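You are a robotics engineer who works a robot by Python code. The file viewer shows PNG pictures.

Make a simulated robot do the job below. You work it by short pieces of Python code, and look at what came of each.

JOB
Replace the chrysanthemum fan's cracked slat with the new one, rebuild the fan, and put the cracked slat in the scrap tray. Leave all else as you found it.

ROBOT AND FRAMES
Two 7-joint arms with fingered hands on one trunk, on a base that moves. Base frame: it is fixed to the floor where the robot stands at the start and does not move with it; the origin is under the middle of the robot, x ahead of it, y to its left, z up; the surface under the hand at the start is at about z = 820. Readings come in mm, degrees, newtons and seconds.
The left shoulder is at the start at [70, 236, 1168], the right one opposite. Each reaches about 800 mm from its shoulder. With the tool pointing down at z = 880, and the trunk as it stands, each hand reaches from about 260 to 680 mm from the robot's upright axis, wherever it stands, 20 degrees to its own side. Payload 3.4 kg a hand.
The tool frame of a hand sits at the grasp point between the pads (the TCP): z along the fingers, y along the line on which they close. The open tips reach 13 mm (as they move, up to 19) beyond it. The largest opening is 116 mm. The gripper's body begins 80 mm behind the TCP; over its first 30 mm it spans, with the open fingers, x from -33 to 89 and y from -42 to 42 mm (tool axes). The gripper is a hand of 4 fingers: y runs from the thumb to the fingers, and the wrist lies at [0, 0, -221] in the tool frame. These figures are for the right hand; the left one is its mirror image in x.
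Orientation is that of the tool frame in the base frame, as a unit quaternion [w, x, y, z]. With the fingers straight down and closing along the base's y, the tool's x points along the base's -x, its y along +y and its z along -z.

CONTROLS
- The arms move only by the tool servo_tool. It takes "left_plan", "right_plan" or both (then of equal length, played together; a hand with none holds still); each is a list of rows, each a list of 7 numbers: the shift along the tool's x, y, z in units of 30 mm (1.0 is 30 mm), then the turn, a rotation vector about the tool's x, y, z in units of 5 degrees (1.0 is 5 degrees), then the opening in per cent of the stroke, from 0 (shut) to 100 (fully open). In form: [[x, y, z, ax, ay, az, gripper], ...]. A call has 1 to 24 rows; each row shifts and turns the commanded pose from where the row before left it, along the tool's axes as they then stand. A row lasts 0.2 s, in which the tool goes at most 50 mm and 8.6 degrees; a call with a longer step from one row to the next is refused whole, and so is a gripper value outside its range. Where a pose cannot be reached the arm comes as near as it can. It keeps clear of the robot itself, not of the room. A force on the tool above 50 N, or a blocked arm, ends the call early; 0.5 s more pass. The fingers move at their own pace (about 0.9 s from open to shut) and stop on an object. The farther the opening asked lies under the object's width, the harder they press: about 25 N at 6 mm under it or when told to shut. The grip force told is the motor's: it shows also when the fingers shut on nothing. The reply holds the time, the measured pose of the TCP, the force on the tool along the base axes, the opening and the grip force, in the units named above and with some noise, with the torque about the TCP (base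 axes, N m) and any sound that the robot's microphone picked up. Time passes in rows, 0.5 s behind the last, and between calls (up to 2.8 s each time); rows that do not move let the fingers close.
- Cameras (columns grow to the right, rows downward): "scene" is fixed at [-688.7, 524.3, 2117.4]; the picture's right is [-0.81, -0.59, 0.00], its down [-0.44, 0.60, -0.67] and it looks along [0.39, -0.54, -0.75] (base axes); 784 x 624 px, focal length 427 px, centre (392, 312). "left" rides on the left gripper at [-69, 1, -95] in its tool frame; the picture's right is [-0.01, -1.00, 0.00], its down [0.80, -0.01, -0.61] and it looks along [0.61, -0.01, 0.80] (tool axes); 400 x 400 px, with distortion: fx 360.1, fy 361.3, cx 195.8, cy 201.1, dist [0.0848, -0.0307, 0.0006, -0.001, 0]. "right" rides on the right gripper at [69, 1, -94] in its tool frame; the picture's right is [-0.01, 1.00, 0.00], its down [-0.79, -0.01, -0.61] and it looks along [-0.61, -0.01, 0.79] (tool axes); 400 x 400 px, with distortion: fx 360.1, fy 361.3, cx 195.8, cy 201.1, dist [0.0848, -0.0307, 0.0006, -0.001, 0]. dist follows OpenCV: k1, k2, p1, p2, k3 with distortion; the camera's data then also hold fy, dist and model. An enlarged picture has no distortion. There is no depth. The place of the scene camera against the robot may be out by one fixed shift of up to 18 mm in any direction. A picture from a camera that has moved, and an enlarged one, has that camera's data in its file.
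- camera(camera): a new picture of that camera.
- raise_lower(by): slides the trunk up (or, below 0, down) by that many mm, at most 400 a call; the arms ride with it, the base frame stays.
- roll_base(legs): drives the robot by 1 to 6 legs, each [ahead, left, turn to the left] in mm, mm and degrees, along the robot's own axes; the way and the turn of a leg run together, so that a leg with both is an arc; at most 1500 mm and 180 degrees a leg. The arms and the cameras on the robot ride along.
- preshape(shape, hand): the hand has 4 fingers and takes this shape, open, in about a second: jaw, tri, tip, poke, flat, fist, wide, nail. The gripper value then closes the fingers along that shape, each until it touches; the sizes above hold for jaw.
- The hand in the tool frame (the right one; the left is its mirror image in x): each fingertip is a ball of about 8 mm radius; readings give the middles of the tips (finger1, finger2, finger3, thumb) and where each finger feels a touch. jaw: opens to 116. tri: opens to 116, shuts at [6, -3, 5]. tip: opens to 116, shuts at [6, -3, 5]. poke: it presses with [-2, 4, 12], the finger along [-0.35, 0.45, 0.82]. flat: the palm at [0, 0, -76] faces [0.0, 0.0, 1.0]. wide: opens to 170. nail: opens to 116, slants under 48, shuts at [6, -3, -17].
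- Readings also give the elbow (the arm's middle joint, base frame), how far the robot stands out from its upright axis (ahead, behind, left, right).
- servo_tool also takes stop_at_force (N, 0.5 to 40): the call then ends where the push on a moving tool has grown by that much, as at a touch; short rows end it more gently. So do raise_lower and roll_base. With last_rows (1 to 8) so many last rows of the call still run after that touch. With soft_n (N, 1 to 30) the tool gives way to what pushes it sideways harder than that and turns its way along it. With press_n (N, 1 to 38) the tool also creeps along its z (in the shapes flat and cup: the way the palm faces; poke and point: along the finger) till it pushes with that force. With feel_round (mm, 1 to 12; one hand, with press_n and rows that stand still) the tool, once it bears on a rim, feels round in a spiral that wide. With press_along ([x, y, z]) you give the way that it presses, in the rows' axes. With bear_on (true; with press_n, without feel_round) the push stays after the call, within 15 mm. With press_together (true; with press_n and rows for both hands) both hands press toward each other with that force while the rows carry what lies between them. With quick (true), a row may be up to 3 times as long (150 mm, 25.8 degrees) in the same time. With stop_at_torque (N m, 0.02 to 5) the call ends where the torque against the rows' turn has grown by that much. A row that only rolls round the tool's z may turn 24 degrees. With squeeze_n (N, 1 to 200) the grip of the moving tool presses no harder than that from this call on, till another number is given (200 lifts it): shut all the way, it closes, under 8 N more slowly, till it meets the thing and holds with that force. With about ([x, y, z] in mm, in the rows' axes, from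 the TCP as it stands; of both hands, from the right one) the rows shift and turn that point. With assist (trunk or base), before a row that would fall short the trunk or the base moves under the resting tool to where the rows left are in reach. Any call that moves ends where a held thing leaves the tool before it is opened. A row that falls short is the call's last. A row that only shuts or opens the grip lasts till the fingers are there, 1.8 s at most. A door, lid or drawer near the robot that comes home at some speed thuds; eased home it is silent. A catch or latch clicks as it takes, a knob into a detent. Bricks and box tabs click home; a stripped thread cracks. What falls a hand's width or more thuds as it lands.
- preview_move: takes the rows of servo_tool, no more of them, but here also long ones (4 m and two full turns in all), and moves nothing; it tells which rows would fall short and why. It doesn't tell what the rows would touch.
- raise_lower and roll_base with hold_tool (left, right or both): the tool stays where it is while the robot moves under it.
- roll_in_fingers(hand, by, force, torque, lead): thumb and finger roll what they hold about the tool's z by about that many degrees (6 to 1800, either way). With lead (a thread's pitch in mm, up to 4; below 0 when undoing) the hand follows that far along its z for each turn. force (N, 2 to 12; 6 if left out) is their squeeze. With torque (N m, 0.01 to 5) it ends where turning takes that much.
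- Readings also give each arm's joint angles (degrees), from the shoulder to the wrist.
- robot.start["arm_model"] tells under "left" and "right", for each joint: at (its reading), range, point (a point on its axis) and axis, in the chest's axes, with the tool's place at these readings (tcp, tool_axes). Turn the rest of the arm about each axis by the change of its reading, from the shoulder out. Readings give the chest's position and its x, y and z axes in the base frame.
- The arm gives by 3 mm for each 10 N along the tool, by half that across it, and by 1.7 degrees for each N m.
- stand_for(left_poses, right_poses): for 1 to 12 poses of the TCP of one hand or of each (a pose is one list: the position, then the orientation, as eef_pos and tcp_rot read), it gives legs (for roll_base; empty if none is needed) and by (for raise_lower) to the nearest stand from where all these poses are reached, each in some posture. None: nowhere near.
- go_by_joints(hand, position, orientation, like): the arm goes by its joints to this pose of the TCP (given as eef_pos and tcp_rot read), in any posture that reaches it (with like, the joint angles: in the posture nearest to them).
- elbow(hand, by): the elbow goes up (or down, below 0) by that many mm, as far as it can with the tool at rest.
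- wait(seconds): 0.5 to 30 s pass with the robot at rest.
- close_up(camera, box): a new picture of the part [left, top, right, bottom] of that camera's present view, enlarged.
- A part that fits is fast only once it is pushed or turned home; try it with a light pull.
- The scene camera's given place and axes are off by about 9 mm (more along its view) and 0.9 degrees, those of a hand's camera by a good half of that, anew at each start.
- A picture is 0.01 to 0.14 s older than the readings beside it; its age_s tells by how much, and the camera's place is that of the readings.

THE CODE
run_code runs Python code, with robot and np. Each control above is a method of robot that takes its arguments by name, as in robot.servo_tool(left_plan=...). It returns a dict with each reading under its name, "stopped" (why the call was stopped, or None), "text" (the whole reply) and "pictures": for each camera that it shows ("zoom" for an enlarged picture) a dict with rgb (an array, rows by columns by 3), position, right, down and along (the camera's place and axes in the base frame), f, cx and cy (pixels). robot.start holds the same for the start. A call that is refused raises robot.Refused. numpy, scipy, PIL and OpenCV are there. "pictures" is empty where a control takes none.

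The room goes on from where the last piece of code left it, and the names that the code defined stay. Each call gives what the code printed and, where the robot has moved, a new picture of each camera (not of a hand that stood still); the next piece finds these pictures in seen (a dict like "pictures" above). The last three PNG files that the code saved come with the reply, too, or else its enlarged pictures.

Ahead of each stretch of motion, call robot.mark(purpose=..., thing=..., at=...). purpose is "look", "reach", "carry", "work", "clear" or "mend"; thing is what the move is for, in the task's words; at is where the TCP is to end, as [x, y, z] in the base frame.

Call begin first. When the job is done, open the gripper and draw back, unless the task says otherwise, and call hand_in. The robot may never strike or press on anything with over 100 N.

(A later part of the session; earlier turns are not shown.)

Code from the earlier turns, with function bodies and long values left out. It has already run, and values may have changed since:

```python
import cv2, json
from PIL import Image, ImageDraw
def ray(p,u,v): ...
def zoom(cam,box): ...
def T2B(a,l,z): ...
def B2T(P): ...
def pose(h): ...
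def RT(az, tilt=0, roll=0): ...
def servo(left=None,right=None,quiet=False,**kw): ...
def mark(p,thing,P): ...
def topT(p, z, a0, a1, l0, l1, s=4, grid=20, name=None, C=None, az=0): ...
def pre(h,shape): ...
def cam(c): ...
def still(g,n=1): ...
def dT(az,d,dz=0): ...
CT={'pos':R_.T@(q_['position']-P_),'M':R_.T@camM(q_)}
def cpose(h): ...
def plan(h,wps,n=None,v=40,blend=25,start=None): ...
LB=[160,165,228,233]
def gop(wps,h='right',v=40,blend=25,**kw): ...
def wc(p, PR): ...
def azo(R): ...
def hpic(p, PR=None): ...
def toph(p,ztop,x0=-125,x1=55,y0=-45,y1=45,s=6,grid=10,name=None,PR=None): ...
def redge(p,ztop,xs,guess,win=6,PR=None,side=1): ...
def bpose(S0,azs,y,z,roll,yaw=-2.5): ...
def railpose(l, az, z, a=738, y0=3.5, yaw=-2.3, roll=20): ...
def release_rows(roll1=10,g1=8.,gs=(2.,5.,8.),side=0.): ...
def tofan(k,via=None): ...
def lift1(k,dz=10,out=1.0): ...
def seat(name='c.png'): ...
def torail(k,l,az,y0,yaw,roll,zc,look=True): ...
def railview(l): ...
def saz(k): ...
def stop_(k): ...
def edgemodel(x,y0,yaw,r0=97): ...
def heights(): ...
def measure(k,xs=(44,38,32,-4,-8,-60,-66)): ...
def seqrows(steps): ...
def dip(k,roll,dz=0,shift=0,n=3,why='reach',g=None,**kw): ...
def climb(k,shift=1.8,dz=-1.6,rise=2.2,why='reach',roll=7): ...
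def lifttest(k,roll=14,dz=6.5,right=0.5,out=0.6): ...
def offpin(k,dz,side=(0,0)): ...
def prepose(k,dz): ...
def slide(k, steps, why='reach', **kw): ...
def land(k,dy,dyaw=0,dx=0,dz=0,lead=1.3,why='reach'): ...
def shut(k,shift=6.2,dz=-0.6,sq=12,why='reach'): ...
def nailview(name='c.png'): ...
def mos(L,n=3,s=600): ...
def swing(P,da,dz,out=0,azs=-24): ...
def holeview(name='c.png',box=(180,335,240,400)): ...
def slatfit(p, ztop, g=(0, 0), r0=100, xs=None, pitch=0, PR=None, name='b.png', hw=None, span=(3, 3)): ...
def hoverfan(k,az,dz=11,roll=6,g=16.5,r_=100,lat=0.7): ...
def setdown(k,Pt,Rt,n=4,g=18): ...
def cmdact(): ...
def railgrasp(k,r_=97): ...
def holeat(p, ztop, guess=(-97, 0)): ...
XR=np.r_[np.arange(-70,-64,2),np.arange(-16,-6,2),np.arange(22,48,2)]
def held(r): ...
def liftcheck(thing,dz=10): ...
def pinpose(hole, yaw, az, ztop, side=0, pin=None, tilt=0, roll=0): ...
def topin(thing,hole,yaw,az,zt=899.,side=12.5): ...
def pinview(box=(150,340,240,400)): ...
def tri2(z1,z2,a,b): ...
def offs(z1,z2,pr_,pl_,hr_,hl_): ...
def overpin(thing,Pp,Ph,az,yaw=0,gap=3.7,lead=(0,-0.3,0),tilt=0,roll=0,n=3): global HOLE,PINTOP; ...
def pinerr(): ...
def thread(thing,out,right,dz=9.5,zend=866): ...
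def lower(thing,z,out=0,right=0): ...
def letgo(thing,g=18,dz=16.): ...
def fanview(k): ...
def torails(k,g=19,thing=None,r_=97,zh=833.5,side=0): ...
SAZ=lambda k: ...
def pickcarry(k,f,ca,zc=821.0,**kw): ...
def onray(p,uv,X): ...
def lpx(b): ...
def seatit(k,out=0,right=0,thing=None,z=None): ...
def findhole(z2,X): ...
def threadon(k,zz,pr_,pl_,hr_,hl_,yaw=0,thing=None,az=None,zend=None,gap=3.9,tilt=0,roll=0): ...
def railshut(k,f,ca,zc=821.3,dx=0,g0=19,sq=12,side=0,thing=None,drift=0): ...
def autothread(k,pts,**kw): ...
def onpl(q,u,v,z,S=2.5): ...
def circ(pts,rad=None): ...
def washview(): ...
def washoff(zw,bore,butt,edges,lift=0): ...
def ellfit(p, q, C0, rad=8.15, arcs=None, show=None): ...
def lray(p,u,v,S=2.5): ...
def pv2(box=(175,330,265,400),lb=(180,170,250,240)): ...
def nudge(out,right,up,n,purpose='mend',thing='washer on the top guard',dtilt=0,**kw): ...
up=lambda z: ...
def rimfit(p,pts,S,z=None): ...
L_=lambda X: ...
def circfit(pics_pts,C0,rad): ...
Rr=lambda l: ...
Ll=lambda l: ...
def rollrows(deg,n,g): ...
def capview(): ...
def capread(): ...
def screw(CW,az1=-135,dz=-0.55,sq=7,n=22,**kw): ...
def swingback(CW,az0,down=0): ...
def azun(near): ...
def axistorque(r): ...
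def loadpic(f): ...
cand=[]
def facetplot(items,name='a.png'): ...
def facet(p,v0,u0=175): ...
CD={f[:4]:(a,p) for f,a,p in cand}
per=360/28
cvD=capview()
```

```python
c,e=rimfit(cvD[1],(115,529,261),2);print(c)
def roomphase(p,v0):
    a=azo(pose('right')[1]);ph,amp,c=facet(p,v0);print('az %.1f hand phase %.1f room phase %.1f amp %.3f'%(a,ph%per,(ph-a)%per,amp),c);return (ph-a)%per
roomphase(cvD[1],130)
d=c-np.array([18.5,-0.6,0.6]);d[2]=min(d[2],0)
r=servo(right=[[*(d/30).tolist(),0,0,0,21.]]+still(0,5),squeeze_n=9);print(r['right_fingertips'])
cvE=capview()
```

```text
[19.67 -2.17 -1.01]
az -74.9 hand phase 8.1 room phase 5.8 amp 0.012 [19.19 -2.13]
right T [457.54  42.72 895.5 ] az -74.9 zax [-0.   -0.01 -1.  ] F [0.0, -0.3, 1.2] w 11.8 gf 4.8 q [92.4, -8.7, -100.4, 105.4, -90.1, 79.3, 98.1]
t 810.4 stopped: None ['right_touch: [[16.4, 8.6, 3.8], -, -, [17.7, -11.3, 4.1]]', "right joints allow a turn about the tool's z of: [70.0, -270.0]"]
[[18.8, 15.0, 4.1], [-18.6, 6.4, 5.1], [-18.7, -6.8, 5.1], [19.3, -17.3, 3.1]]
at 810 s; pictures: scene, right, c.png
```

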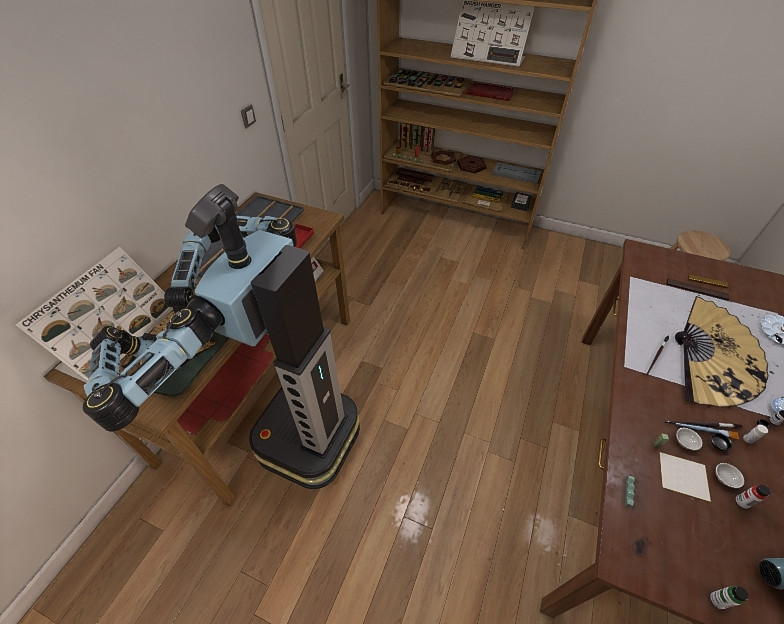

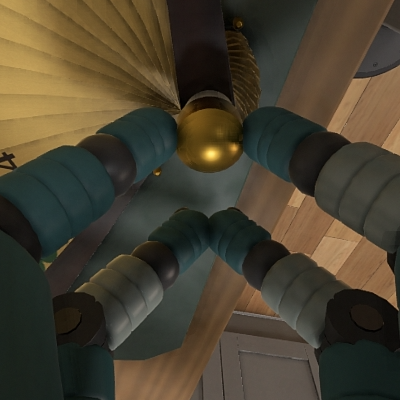

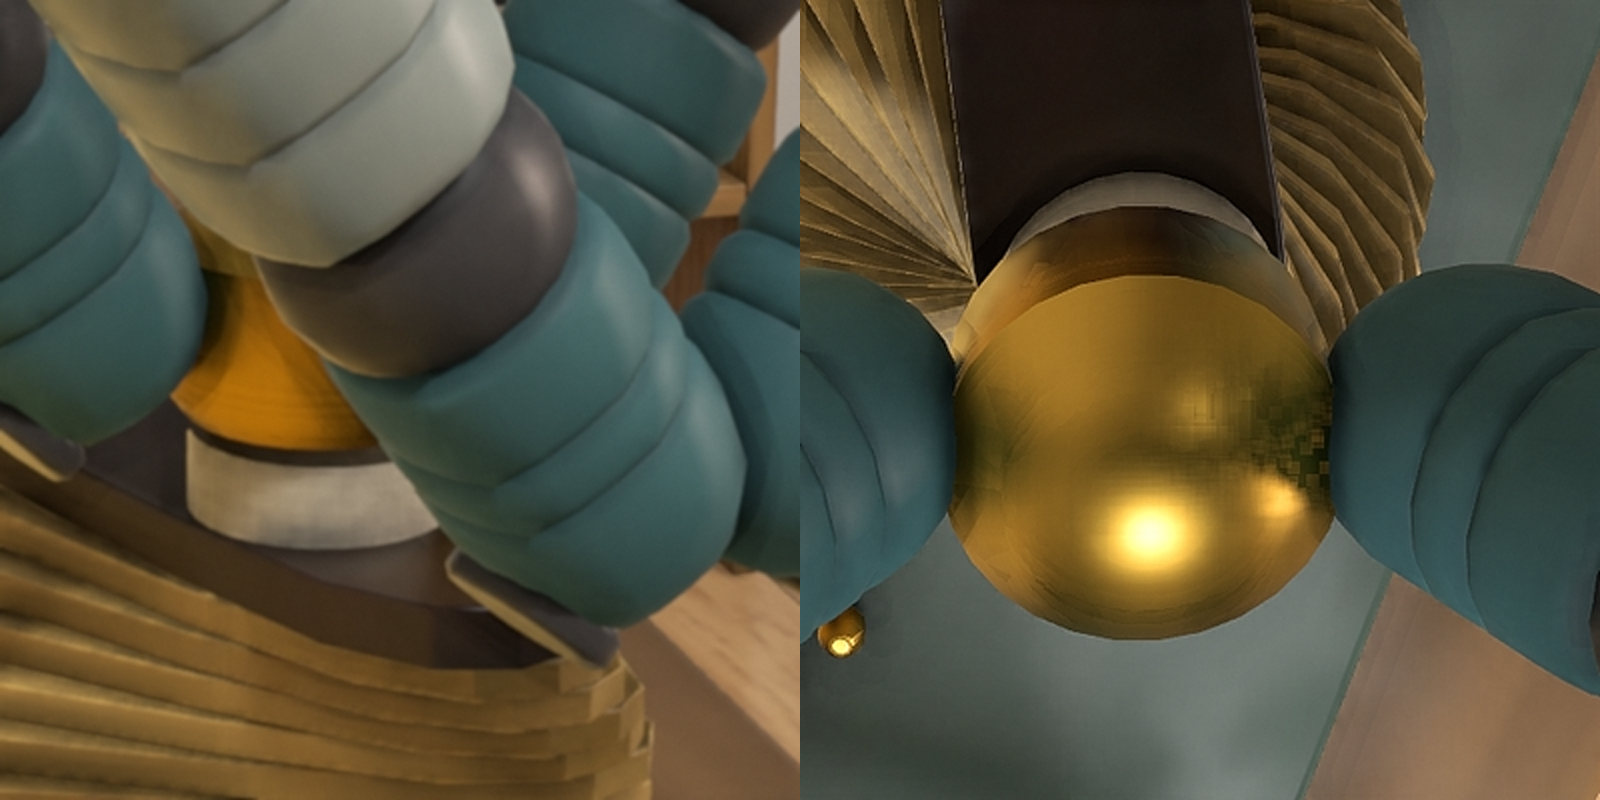

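```python
roomphase(cvE[1],137)
r=servo(right=still(0,3)+[[0,0,0,0,0,d_/5,0.] for d_ in(3,4.5,4.5,4.3,3)]+still(0,3),about=[18.6,-0.6,0],press_n=1.5,stop_at_torque=0.13,squeeze_n=9);axistorque(r);print(r['right_fingertips'])
cvF=capview();seat('a.png')
for v0 in(110,120,130,140):roomphase(cvF[1],v0)
```

```text
az -74.9 hand phase 7.8 room phase 5.5 amp 0.012 [18.51 -1.07]
right T [463.65  43.92 893.7 ] az -94.2 zax [-0.   -0.01 -1.  ] F [-0.8, -1.2, -0.3] w 10.4 gf 4.2 q [92.3, -8.6, -100.7, 104.3, -90.2, 79.2, 116.5]
t 812.9 stopped: None ['right_touch: [[18.8, 9.3, 3.2], -, -, [18.5, -10.3, 3.2]]', "right joints allow a turn about the tool's z of: [50.0, -280.0]"]
['left_mean force: [0.01, 0.16, 0.3]', 'right_wrist_force: [-0.8, -1.2, -0.3]', 'right_mean force: [-0.59, -0.5, 0.85]', 'right_wrist_torque: [-0.03, 0.01, 0.02]', 'right_grasp_force: 4.2']
torque about the cap axis 0.039
[[18.6, 15.2, 4.4], [-18.6, 4.9, 4.7], [-18.7, -6.8, 5.1], [18.8, -16.4, 3.8]]
az -94.2 hand phase 9.4 room phase 0.8 amp 0.005 [21.44 -2.25]
az -94.2 hand phase 3.1 room phase 7.3 amp 0.005 [18.83 -1.79]
az -94.2 hand phase 8.2 room phase 12.5 amp 0.015 [42.68 -0.86]
az -94.2 hand phase 5.5 room phase 9.8 amp 0.012 [15.52 -1.51]
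at 813 s; pictures: scene, right, c.png, a.png
```

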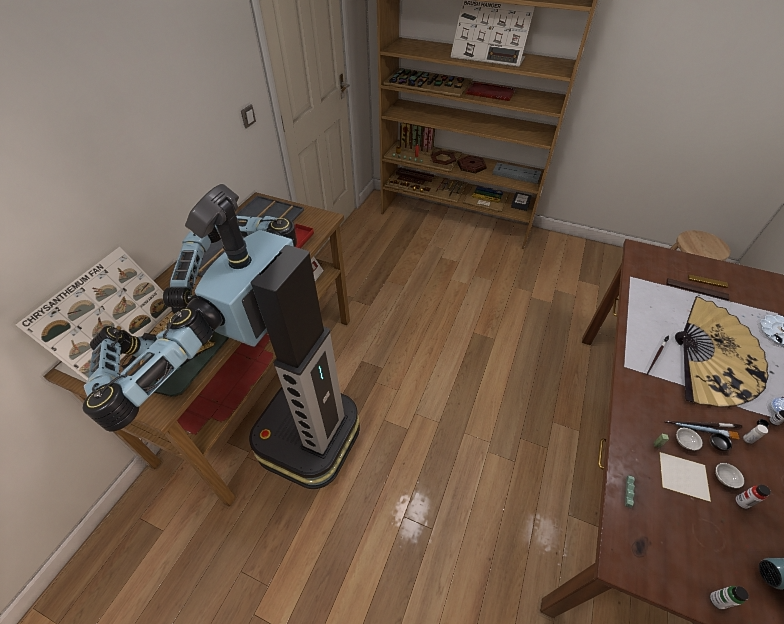

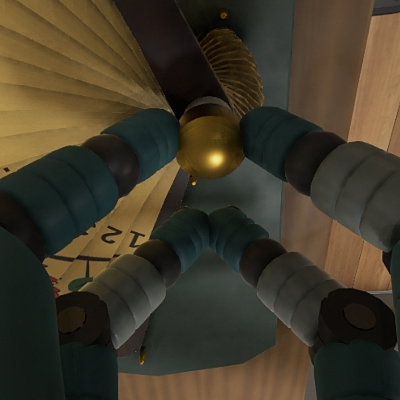

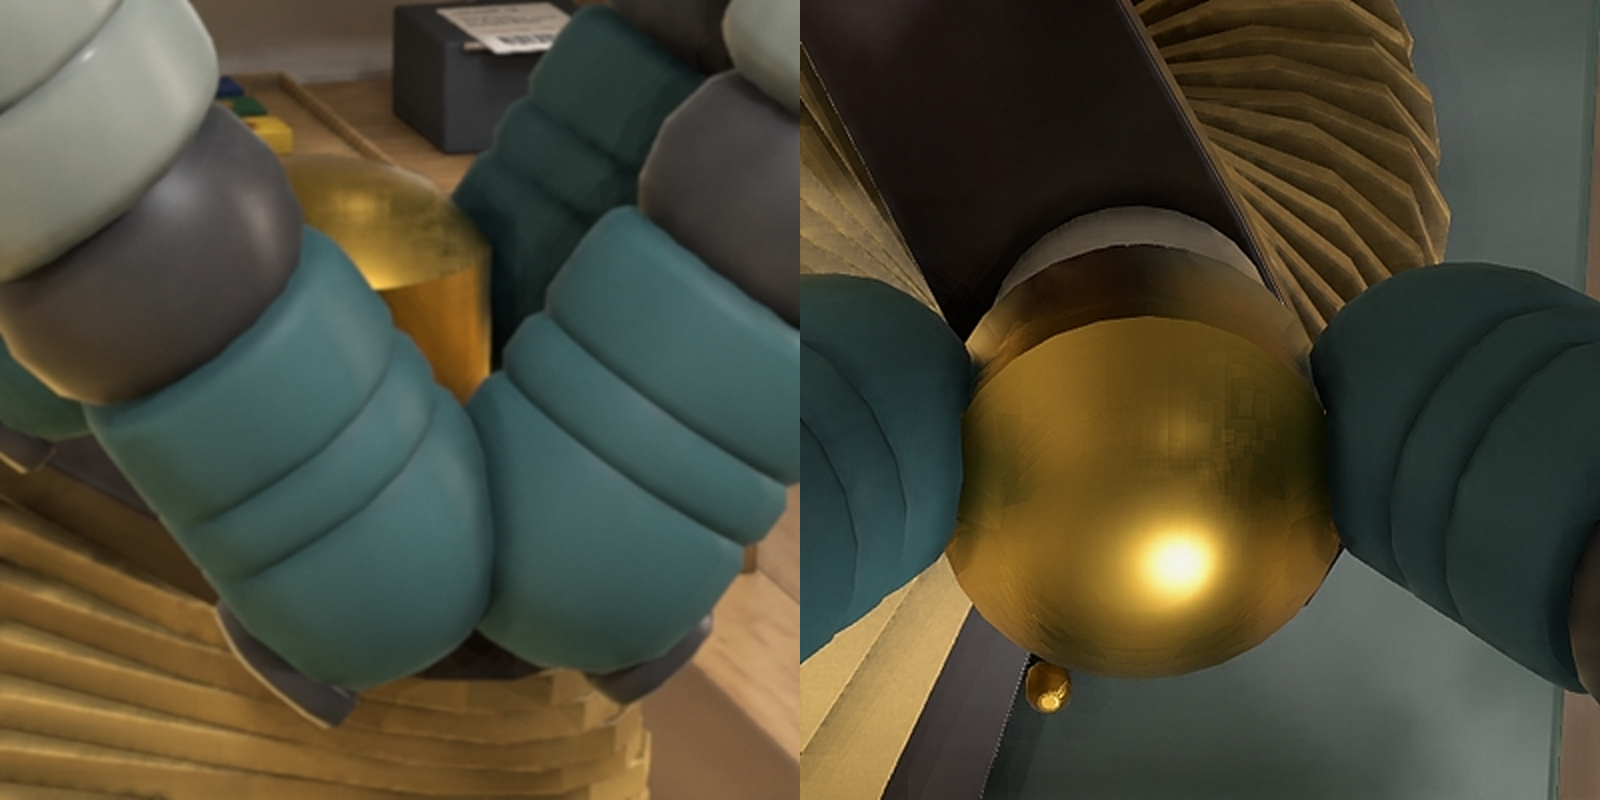

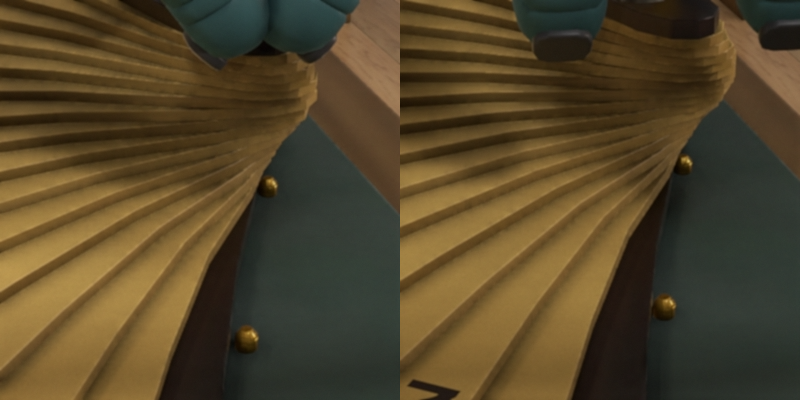

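```python
roomphase(cvF[1],158)
for i in range(3):
    p=zoom('right',[150,60,290,200]);roomphase(p,158)
```

```text
az -94.2 hand phase 1.1 room phase 5.3 amp 0.011 [16.43 -1.12]
az -94.2 hand phase 1.0 room phase 5.3 amp 0.011 [16.43 -1.12]
az -94.2 hand phase 1.2 room phase 5.4 amp 0.011 [16.43 -1.13]
az -94.2 hand phase 1.0 room phase 5.3 amp 0.011 [16.43 -1.11]
at 813 s; pictures: 2162_zoom.png, 2163_zoom.png, 2164_zoom.png
```

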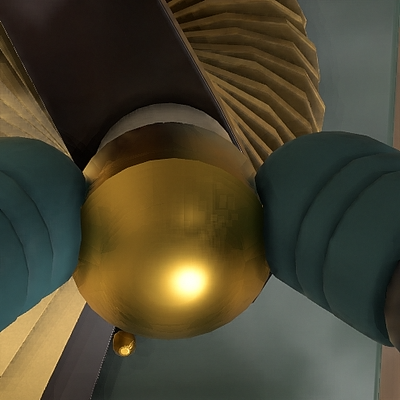

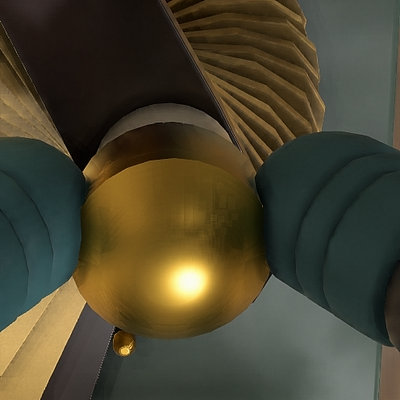

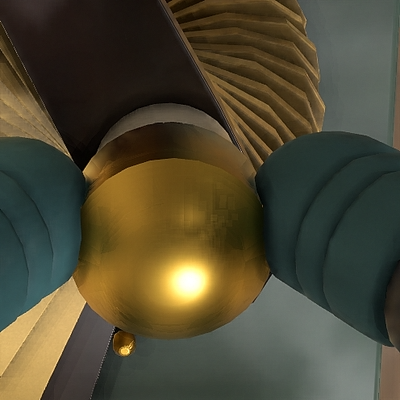

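```python
Pc,Rc=cpose('right');Pt=T2B(505,-10,965);mark('clear','cap on the fan pin',Pt)
r=servo(right=[[0,0,0,0,0,0,14.]]+still(32,1)+plan('right',[(Pc+np.array([0,0,32.]),Rc,40),(Pt,RT(-80),70)],v=25,blend=15,start=(Pc,Rc)) if False else [[0,0,0,0,0,0,14.]]+still(32,1)+[x[:6]+[max(x[6],34.)] for x in plan('right',[(Pc+np.array([0,0,32.]),Rc,40),(Pt,RT(-80),70)],v=25,blend=15,start=(Pc,Rc))])
L=zoom('left',LB);old=np.array(Image.open('pics/186_zoom.png').convert('RGB'))[::-1,::-1]
Image.fromarray(np.hstack([cv2.resize(old,(800,800),interpolation=cv2.INTER_CUBIC),cv2.resize(L['rgb'][::-1,::-1],(800,800),interpolation=cv2.INTER_CUBIC)])).save('a.png')
pl=cam('left');Image.fromarray(cv2.resize(pl['rgb'][::-1,::-1],(1000,1000),interpolation=cv2.INTER_CUBIC)).save('b.png');seat('c.png')
```

```text
right T [503.92 -10.17 964.8 ] az -80.2 zax [-0.    0.01 -1.  ] F [0.7, 0.5, -0.8] w 81.0 gf 0.0 q [97.6, 6.5, -92.2, 112.6, -83.7, 85.4, 95.4]
t 815.9 stopped: None ["right joints allow a turn about the tool's z of: [80.0, -260.0]"]
at 816 s; pictures: scene, right, a.png, b.png, c.png
```

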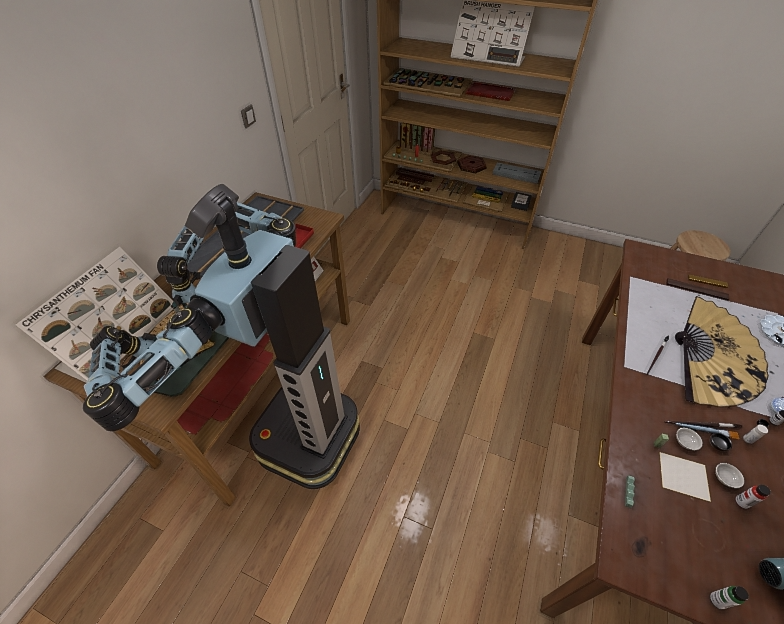

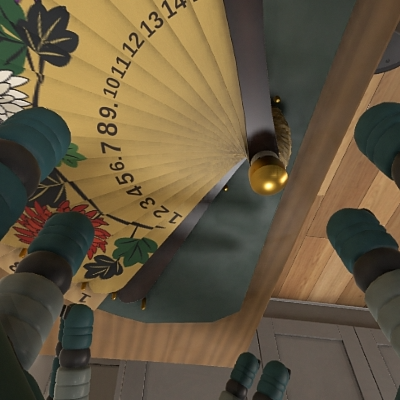

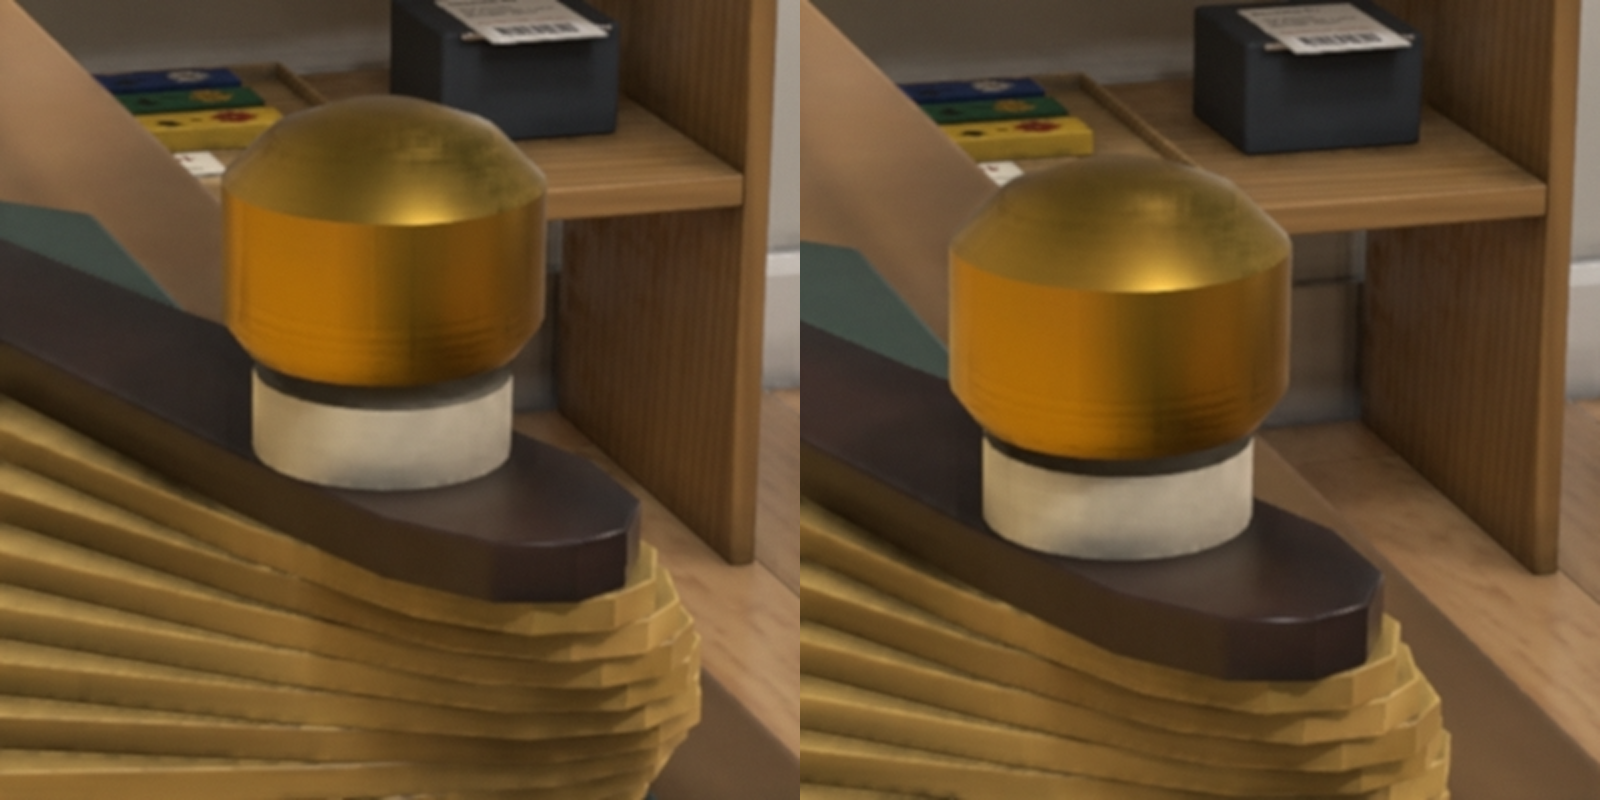

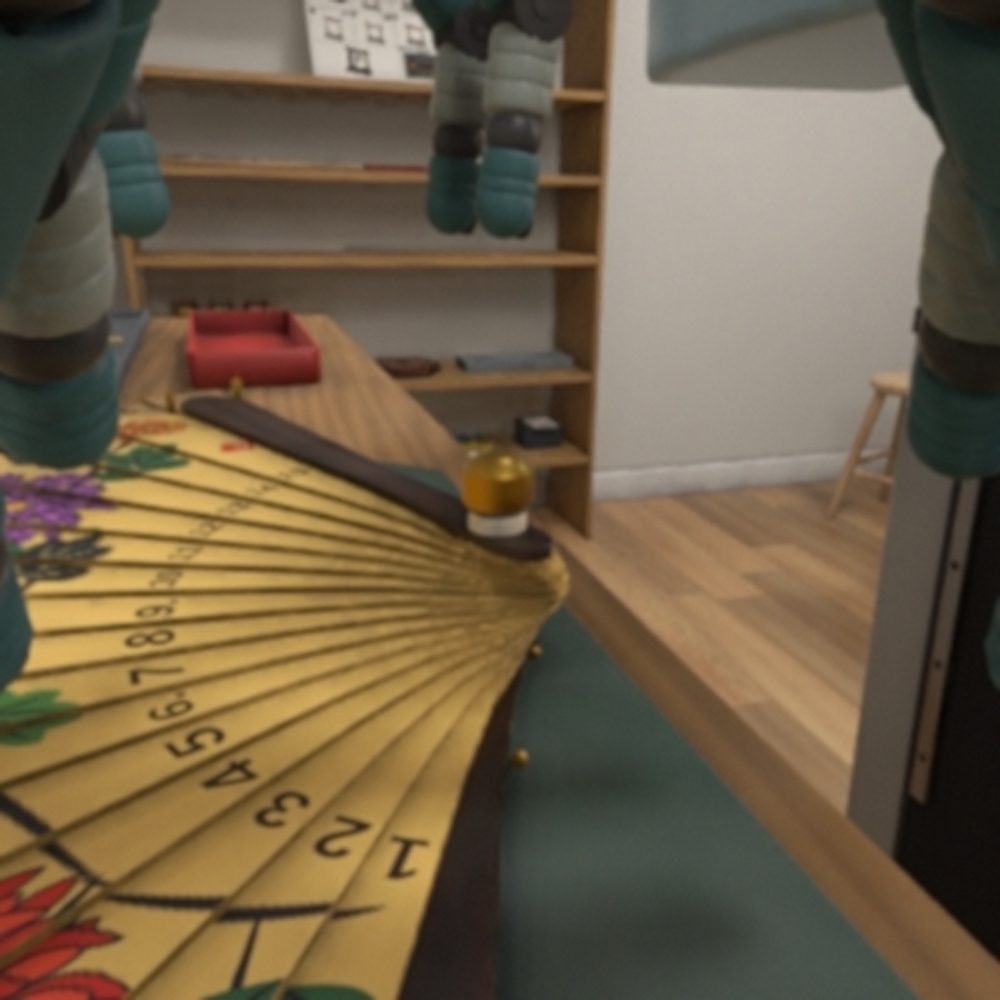

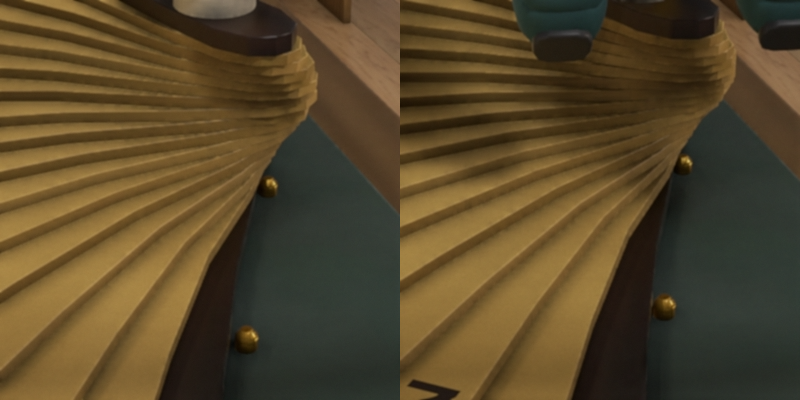

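```python
Pg,Rg=railgrasp('cracked',96);mark('reach','cracked slat',Pg)
r=gop([(T2B(665,-105,985),RT(-35),100)],v=42)
r=pre('right','nail')
pr=cam('right');q=wc(pr,pose('right'))
Image.fromarray(cv2.resize(pr['rgb'],(1000,1000),interpolation=cv2.INTER_CUBIC)).save('a.png')
topT(q,860,420,720,-230,290,3,0,'b.png');None
```

```text
right T [ 667.19 -104.87  984.7 ] az -35.0 zax [ 0.01 -0.01 -1.  ] F [-0.9, 1.1, 0.5] w 115.8 gf 0.1 q [96.3, 21.6, -90.9, 94.3, -84.3, 91.2, 17.3]
t 818.1 stopped: None ["right joints allow a turn about the tool's z of: [180.0, -190.0]"]
nail 115.8 [[19.0, 66.0, 5.0], [-19.0, 66.2, 5.0], [-19.8, -67.1, 5.2], [18.7, -65.5, 4.8]]
at 819 s; pictures: scene, right, a.png, b.png
```

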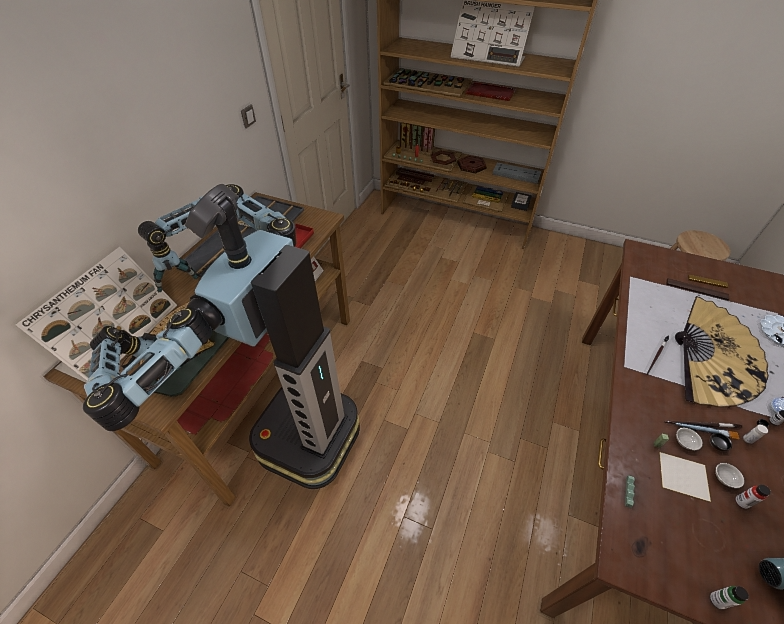

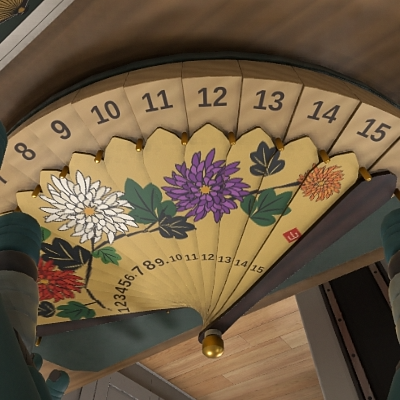

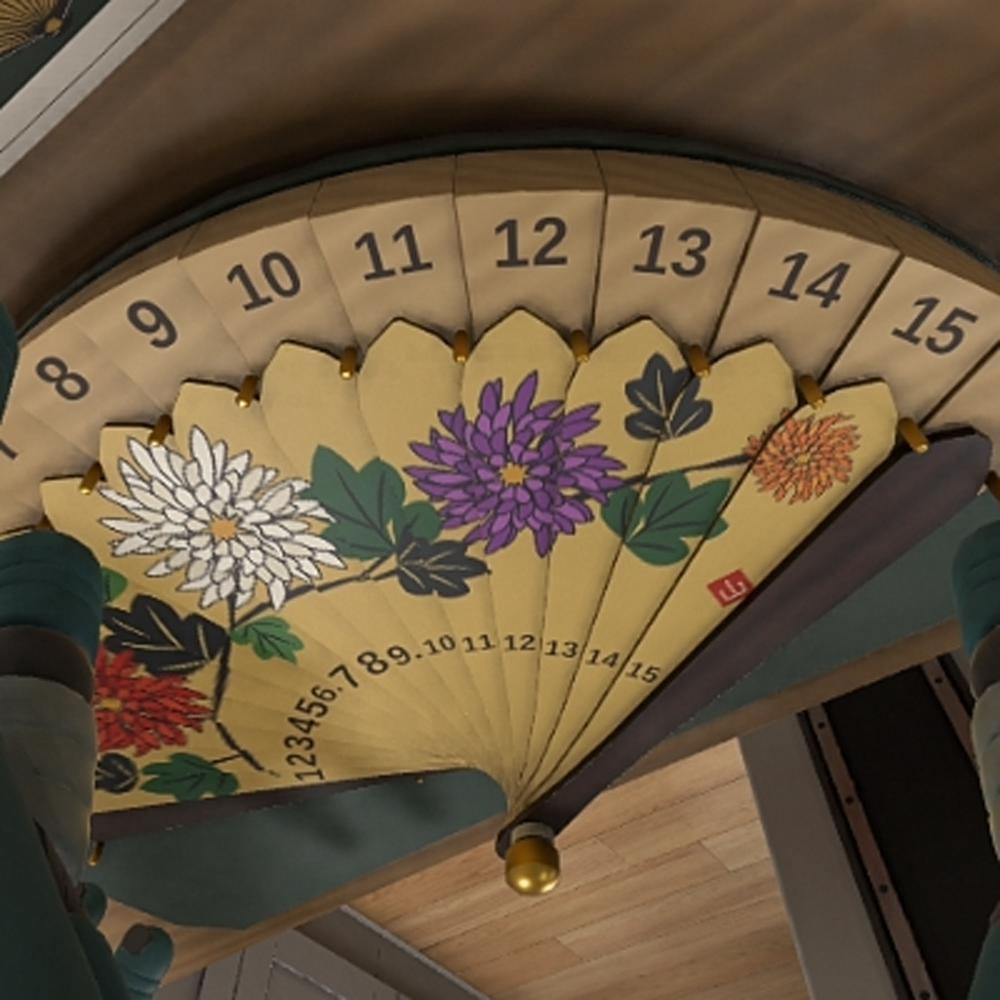

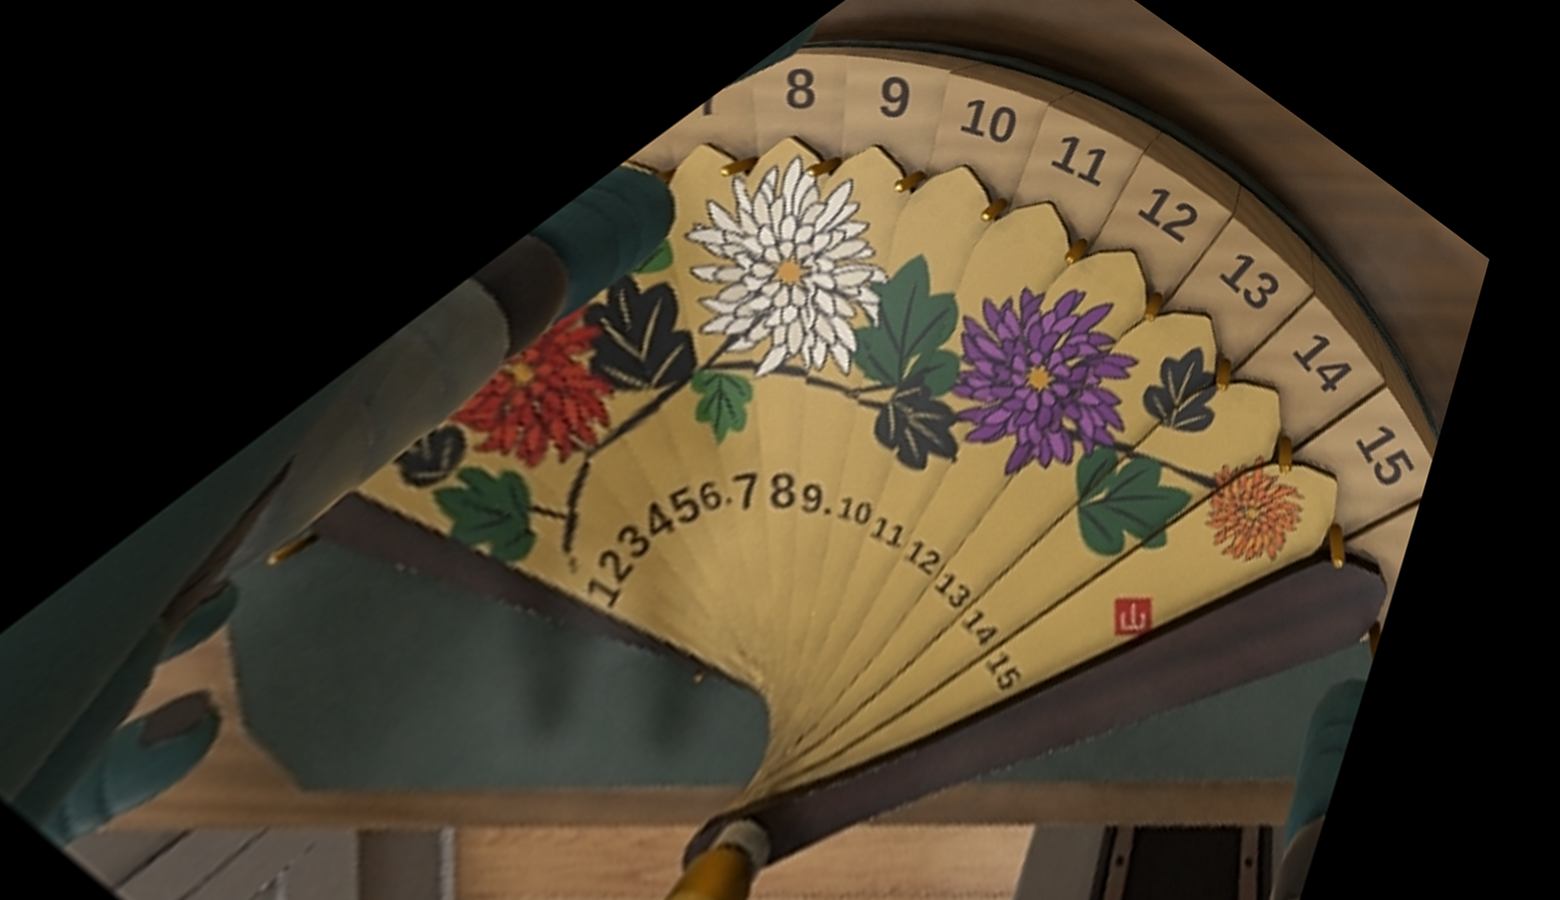

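```python
z9=zoom('right',[20,140,200,320]);Image.fromarray(cv2.resize(z9['rgb'],(900,900),interpolation=cv2.INTER_CUBIC)).save('c.png')
Ph=Pg*np.array([1,1,0])+np.array([0,0,834.]);print(B2T(Ph))
wps=[(T2B(690,-420,925),RT(-14),40),(Ph+dT(110,26,32),Rg,19),(Ph,Rg,19)]
rows=plan('right',wps,v=44,blend=35);print(len(rows))
t=robot.preview_move(right_plan=rows+[[0,0,13/30,0,0,0,19.]])['text'];print(t[:400])
if 'short' not in t:
    r=servo(right=rows);print(r['right_fingertips']);pr=cam('right');f=slatfit(pr,836.3,xs=XR,r0=96);h=holeat(pr,836.3,(-96,f[0]-96*np.tan(np.radians(f[1]))));ca=cmdact()
```

```text
[ 729.46 -657.68  834.  ]
17
every row is in reach
right fingertips at the last pose, as now bent (base frame): [[886.0, -544.0, 815.0], [849.0, -551.0, 815.0], [824.0, -421.0, 815.0], [860.0, -414.0, 815.0]]
right T [ 728.55 -659.2   833.4 ] az -1.7 zax [ 0.  0. -1.] F [0.4, 0.1, 0.0] w 21.7 gf 0.1 q [75.6, 47.0, -90.6, 19.4, -82.7, 77.0, -117.2]
t 823.7 stopped: None ["right joints allow a turn about the tool's z of: [290.0, -50.0]"]
[[19.4, 18.8, -16.7], [-19.1, 19.0, -17.5], [-19.0, -19.4, -17.5], [19.3, -18.9, -17.3]]
centre y0 -2.69 yaw -0.29 width scale 0.979 score 103
hole x -96.9 y -2.6 area 27
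cmd-act (out,right,up) [ 0.7 -1.9 -0.6]
at 824 s; pictures: scene, right, c.png, b.png
```

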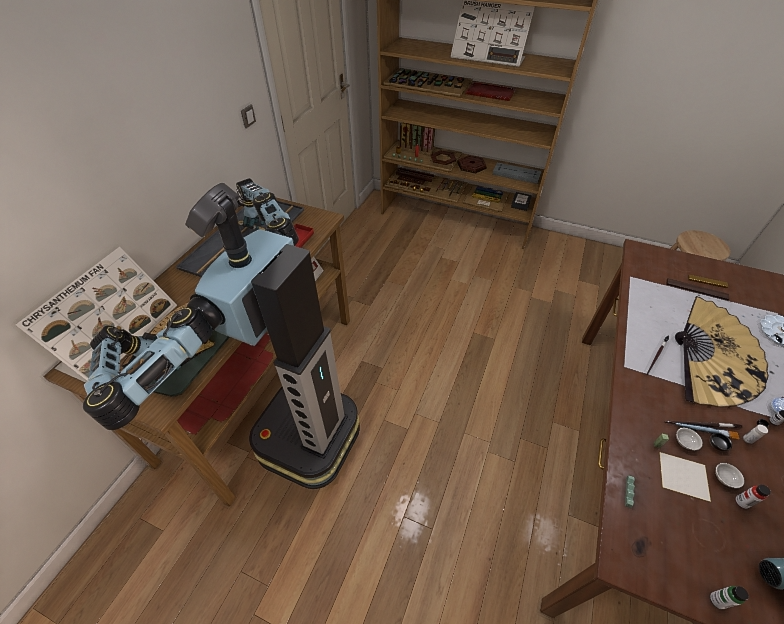

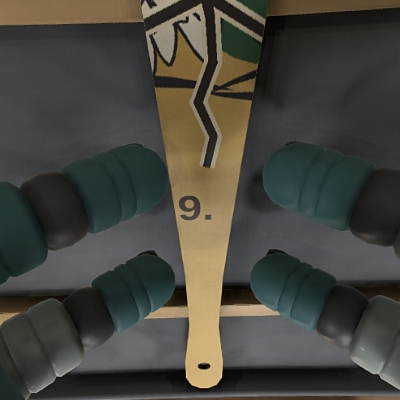

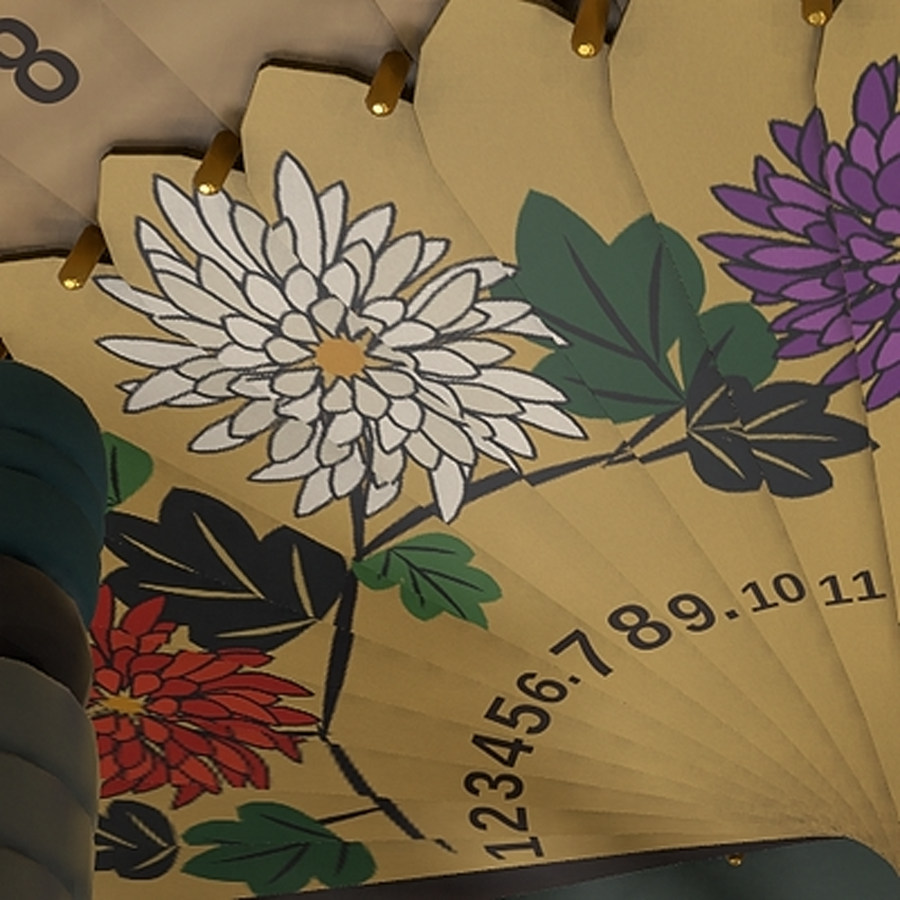

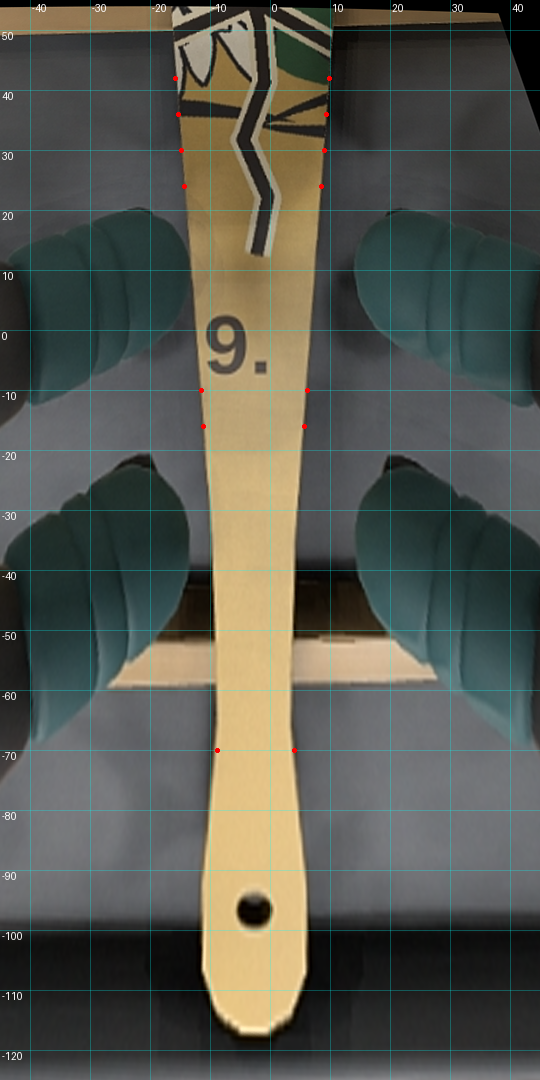

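```python
r=railshut('cracked',f,ca,zc=821.0,g0=21,sq=12,thing='cracked slat')
print(held(r))
if held(r): ok=liftcheck('cracked slat');print(ok)
```

```text
right T [ 729.59 -657.28  823.1 ] az -1.7 zax [ 0.  0. -1.] F [0.3, -0.9, 3.9] w 13.3 gf 10.8 q [74.3, 46.2, -90.3, 18.6, -82.2, 75.8, -117.4]
t 826.4 stopped: None ['right_touch: [[21.7, 10.6, -10.9], [-14.0, 9.4, -10.6], [-13.2, -9.1, -11.1], [22.1, -10.3, -10.8]]', "right joints allow a turn about the tool's z of: [290.0, -50.0]"]
[[19.2, 14.2, -18.6], [-18.4, 12.0, -19.5], [-18.1, -13.0, -19.4], [18.7, -13.0, -18.3]]
tips (y,z): [(14.2, 841.7), (12.0, 842.6), (-13.0, 842.5), (-13.0, 841.4)]
cmd-act (out,right,up) [-1.2 -1.3 -2.6]
True
right T [ 729.06 -656.45  833.2 ] az -1.7 zax [ 0.  0. -1.] F [0.5, 0.5, 0.1] w 12.2 gf 12.0 q [75.7, 49.3, -90.8, 24.4, -83.2, 76.6, -114.5]
t 827.4 stopped: None ['right_touch: [[21.8, 11.4, -9.1], [-13.4, 8.5, -9.8], [-13.9, -8.9, -9.8], [22.7, -11.4, -9.1]]', "right joints allow a turn about the tool's z of: [280.0, -50.0]"]
[[19.2, 14.2, -18.6], [-18.7, 12.1, -18.7], [-18.1, -13.0, -19.4], [18.7, -13.0, -18.3]] (array([ 1.4 , -3.08]), 0.9825365543365479)
True
at 827 s; pictures: scene, right, c.png, a.png
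```

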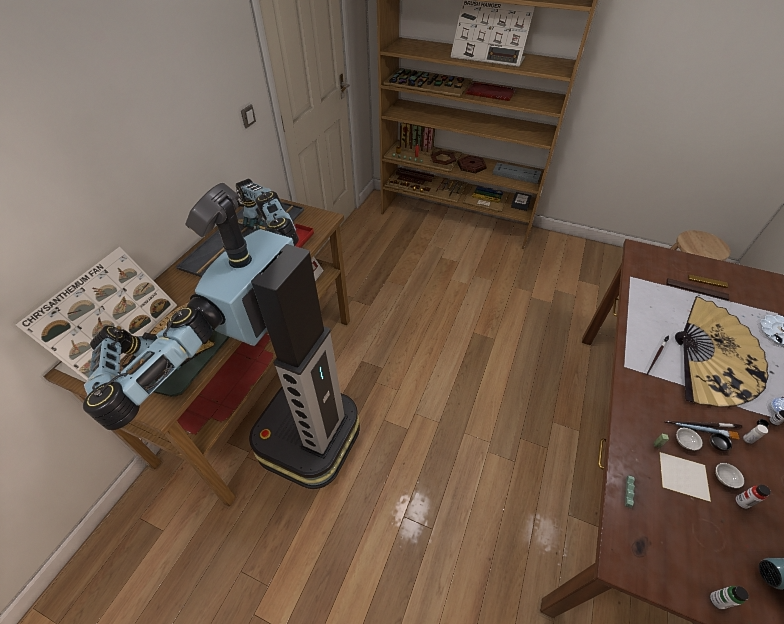

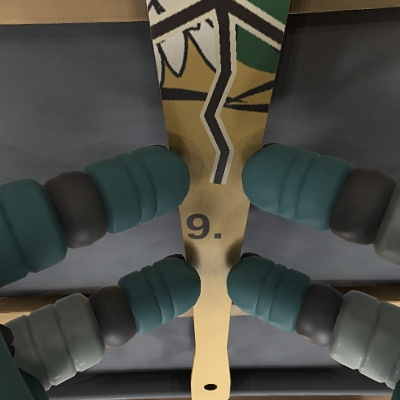

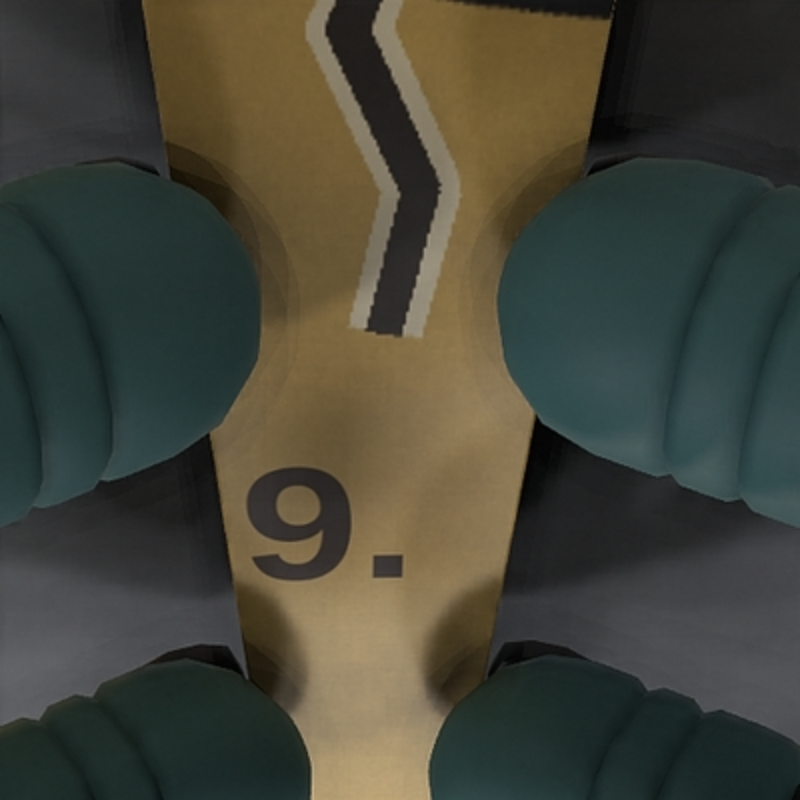

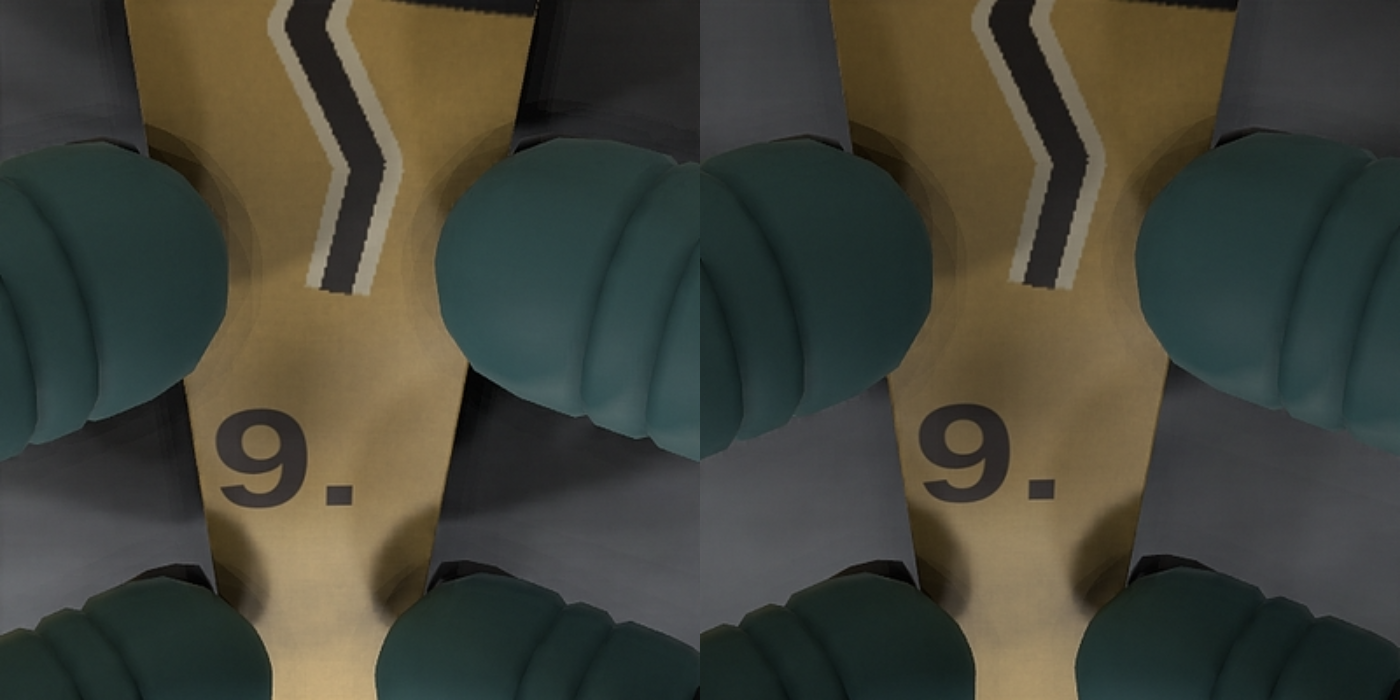

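```python
Pc,Rc=cpose('right');Tp=B2T(Pc);Rs=RT(-90);Ps=T2B(510,-603,880);mark('carry','cracked slat',T2B(510,-603,816))
r=gop([(T2B(Tp[0]-14,Tp[1]+6,878),RT(-6),0),(T2B(600,-625,895),RT(-50),0),(Ps,Rs,0)],v=40,blend=30);print(r['right_fingertips'])
pr=cam('right');Image.fromarray(cv2.resize(pr['rgb'],(900,900),interpolation=cv2.INTER_CUBIC)).save('a.png')
q=wc(pr,pose('right'));topT(q,824,420,610,-760,-420,3,20,'b.png')
zl=zoom('left',[260,235,335,290]);Image.fromarray(cv2.resize(zl['rgb'][::-1,::-1],(900,900),interpolation=cv2.INTER_CUBIC)).save('c.png')
```

```text
right T [ 510.42 -604.5   879.5 ] az -89.7 zax [-0.    0.01 -1.  ] F [0.2, 0.9, -0.1] w 12.1 gf 12.1 q [84.0, 109.9, -97.4, 110.1, -92.2, 77.0, -0.6]
t 831.1 stopped: None ['right_touch: [[23.0, 11.9, -9.4], [-14.6, 8.9, -10.2], [-14.3, -9.3, -10.4], [23.3, -11.4, -9.5]]', "right joints allow a turn about the tool's z of: [170.0, -170.0]"]
[[19.2, 14.2, -18.6], [-19.0, 11.3, -18.4], [-18.1, -13.0, -19.4], [18.7, -13.0, -18.3]]
at 831 s; pictures: scene, right, a.png, b.png, c.png
```

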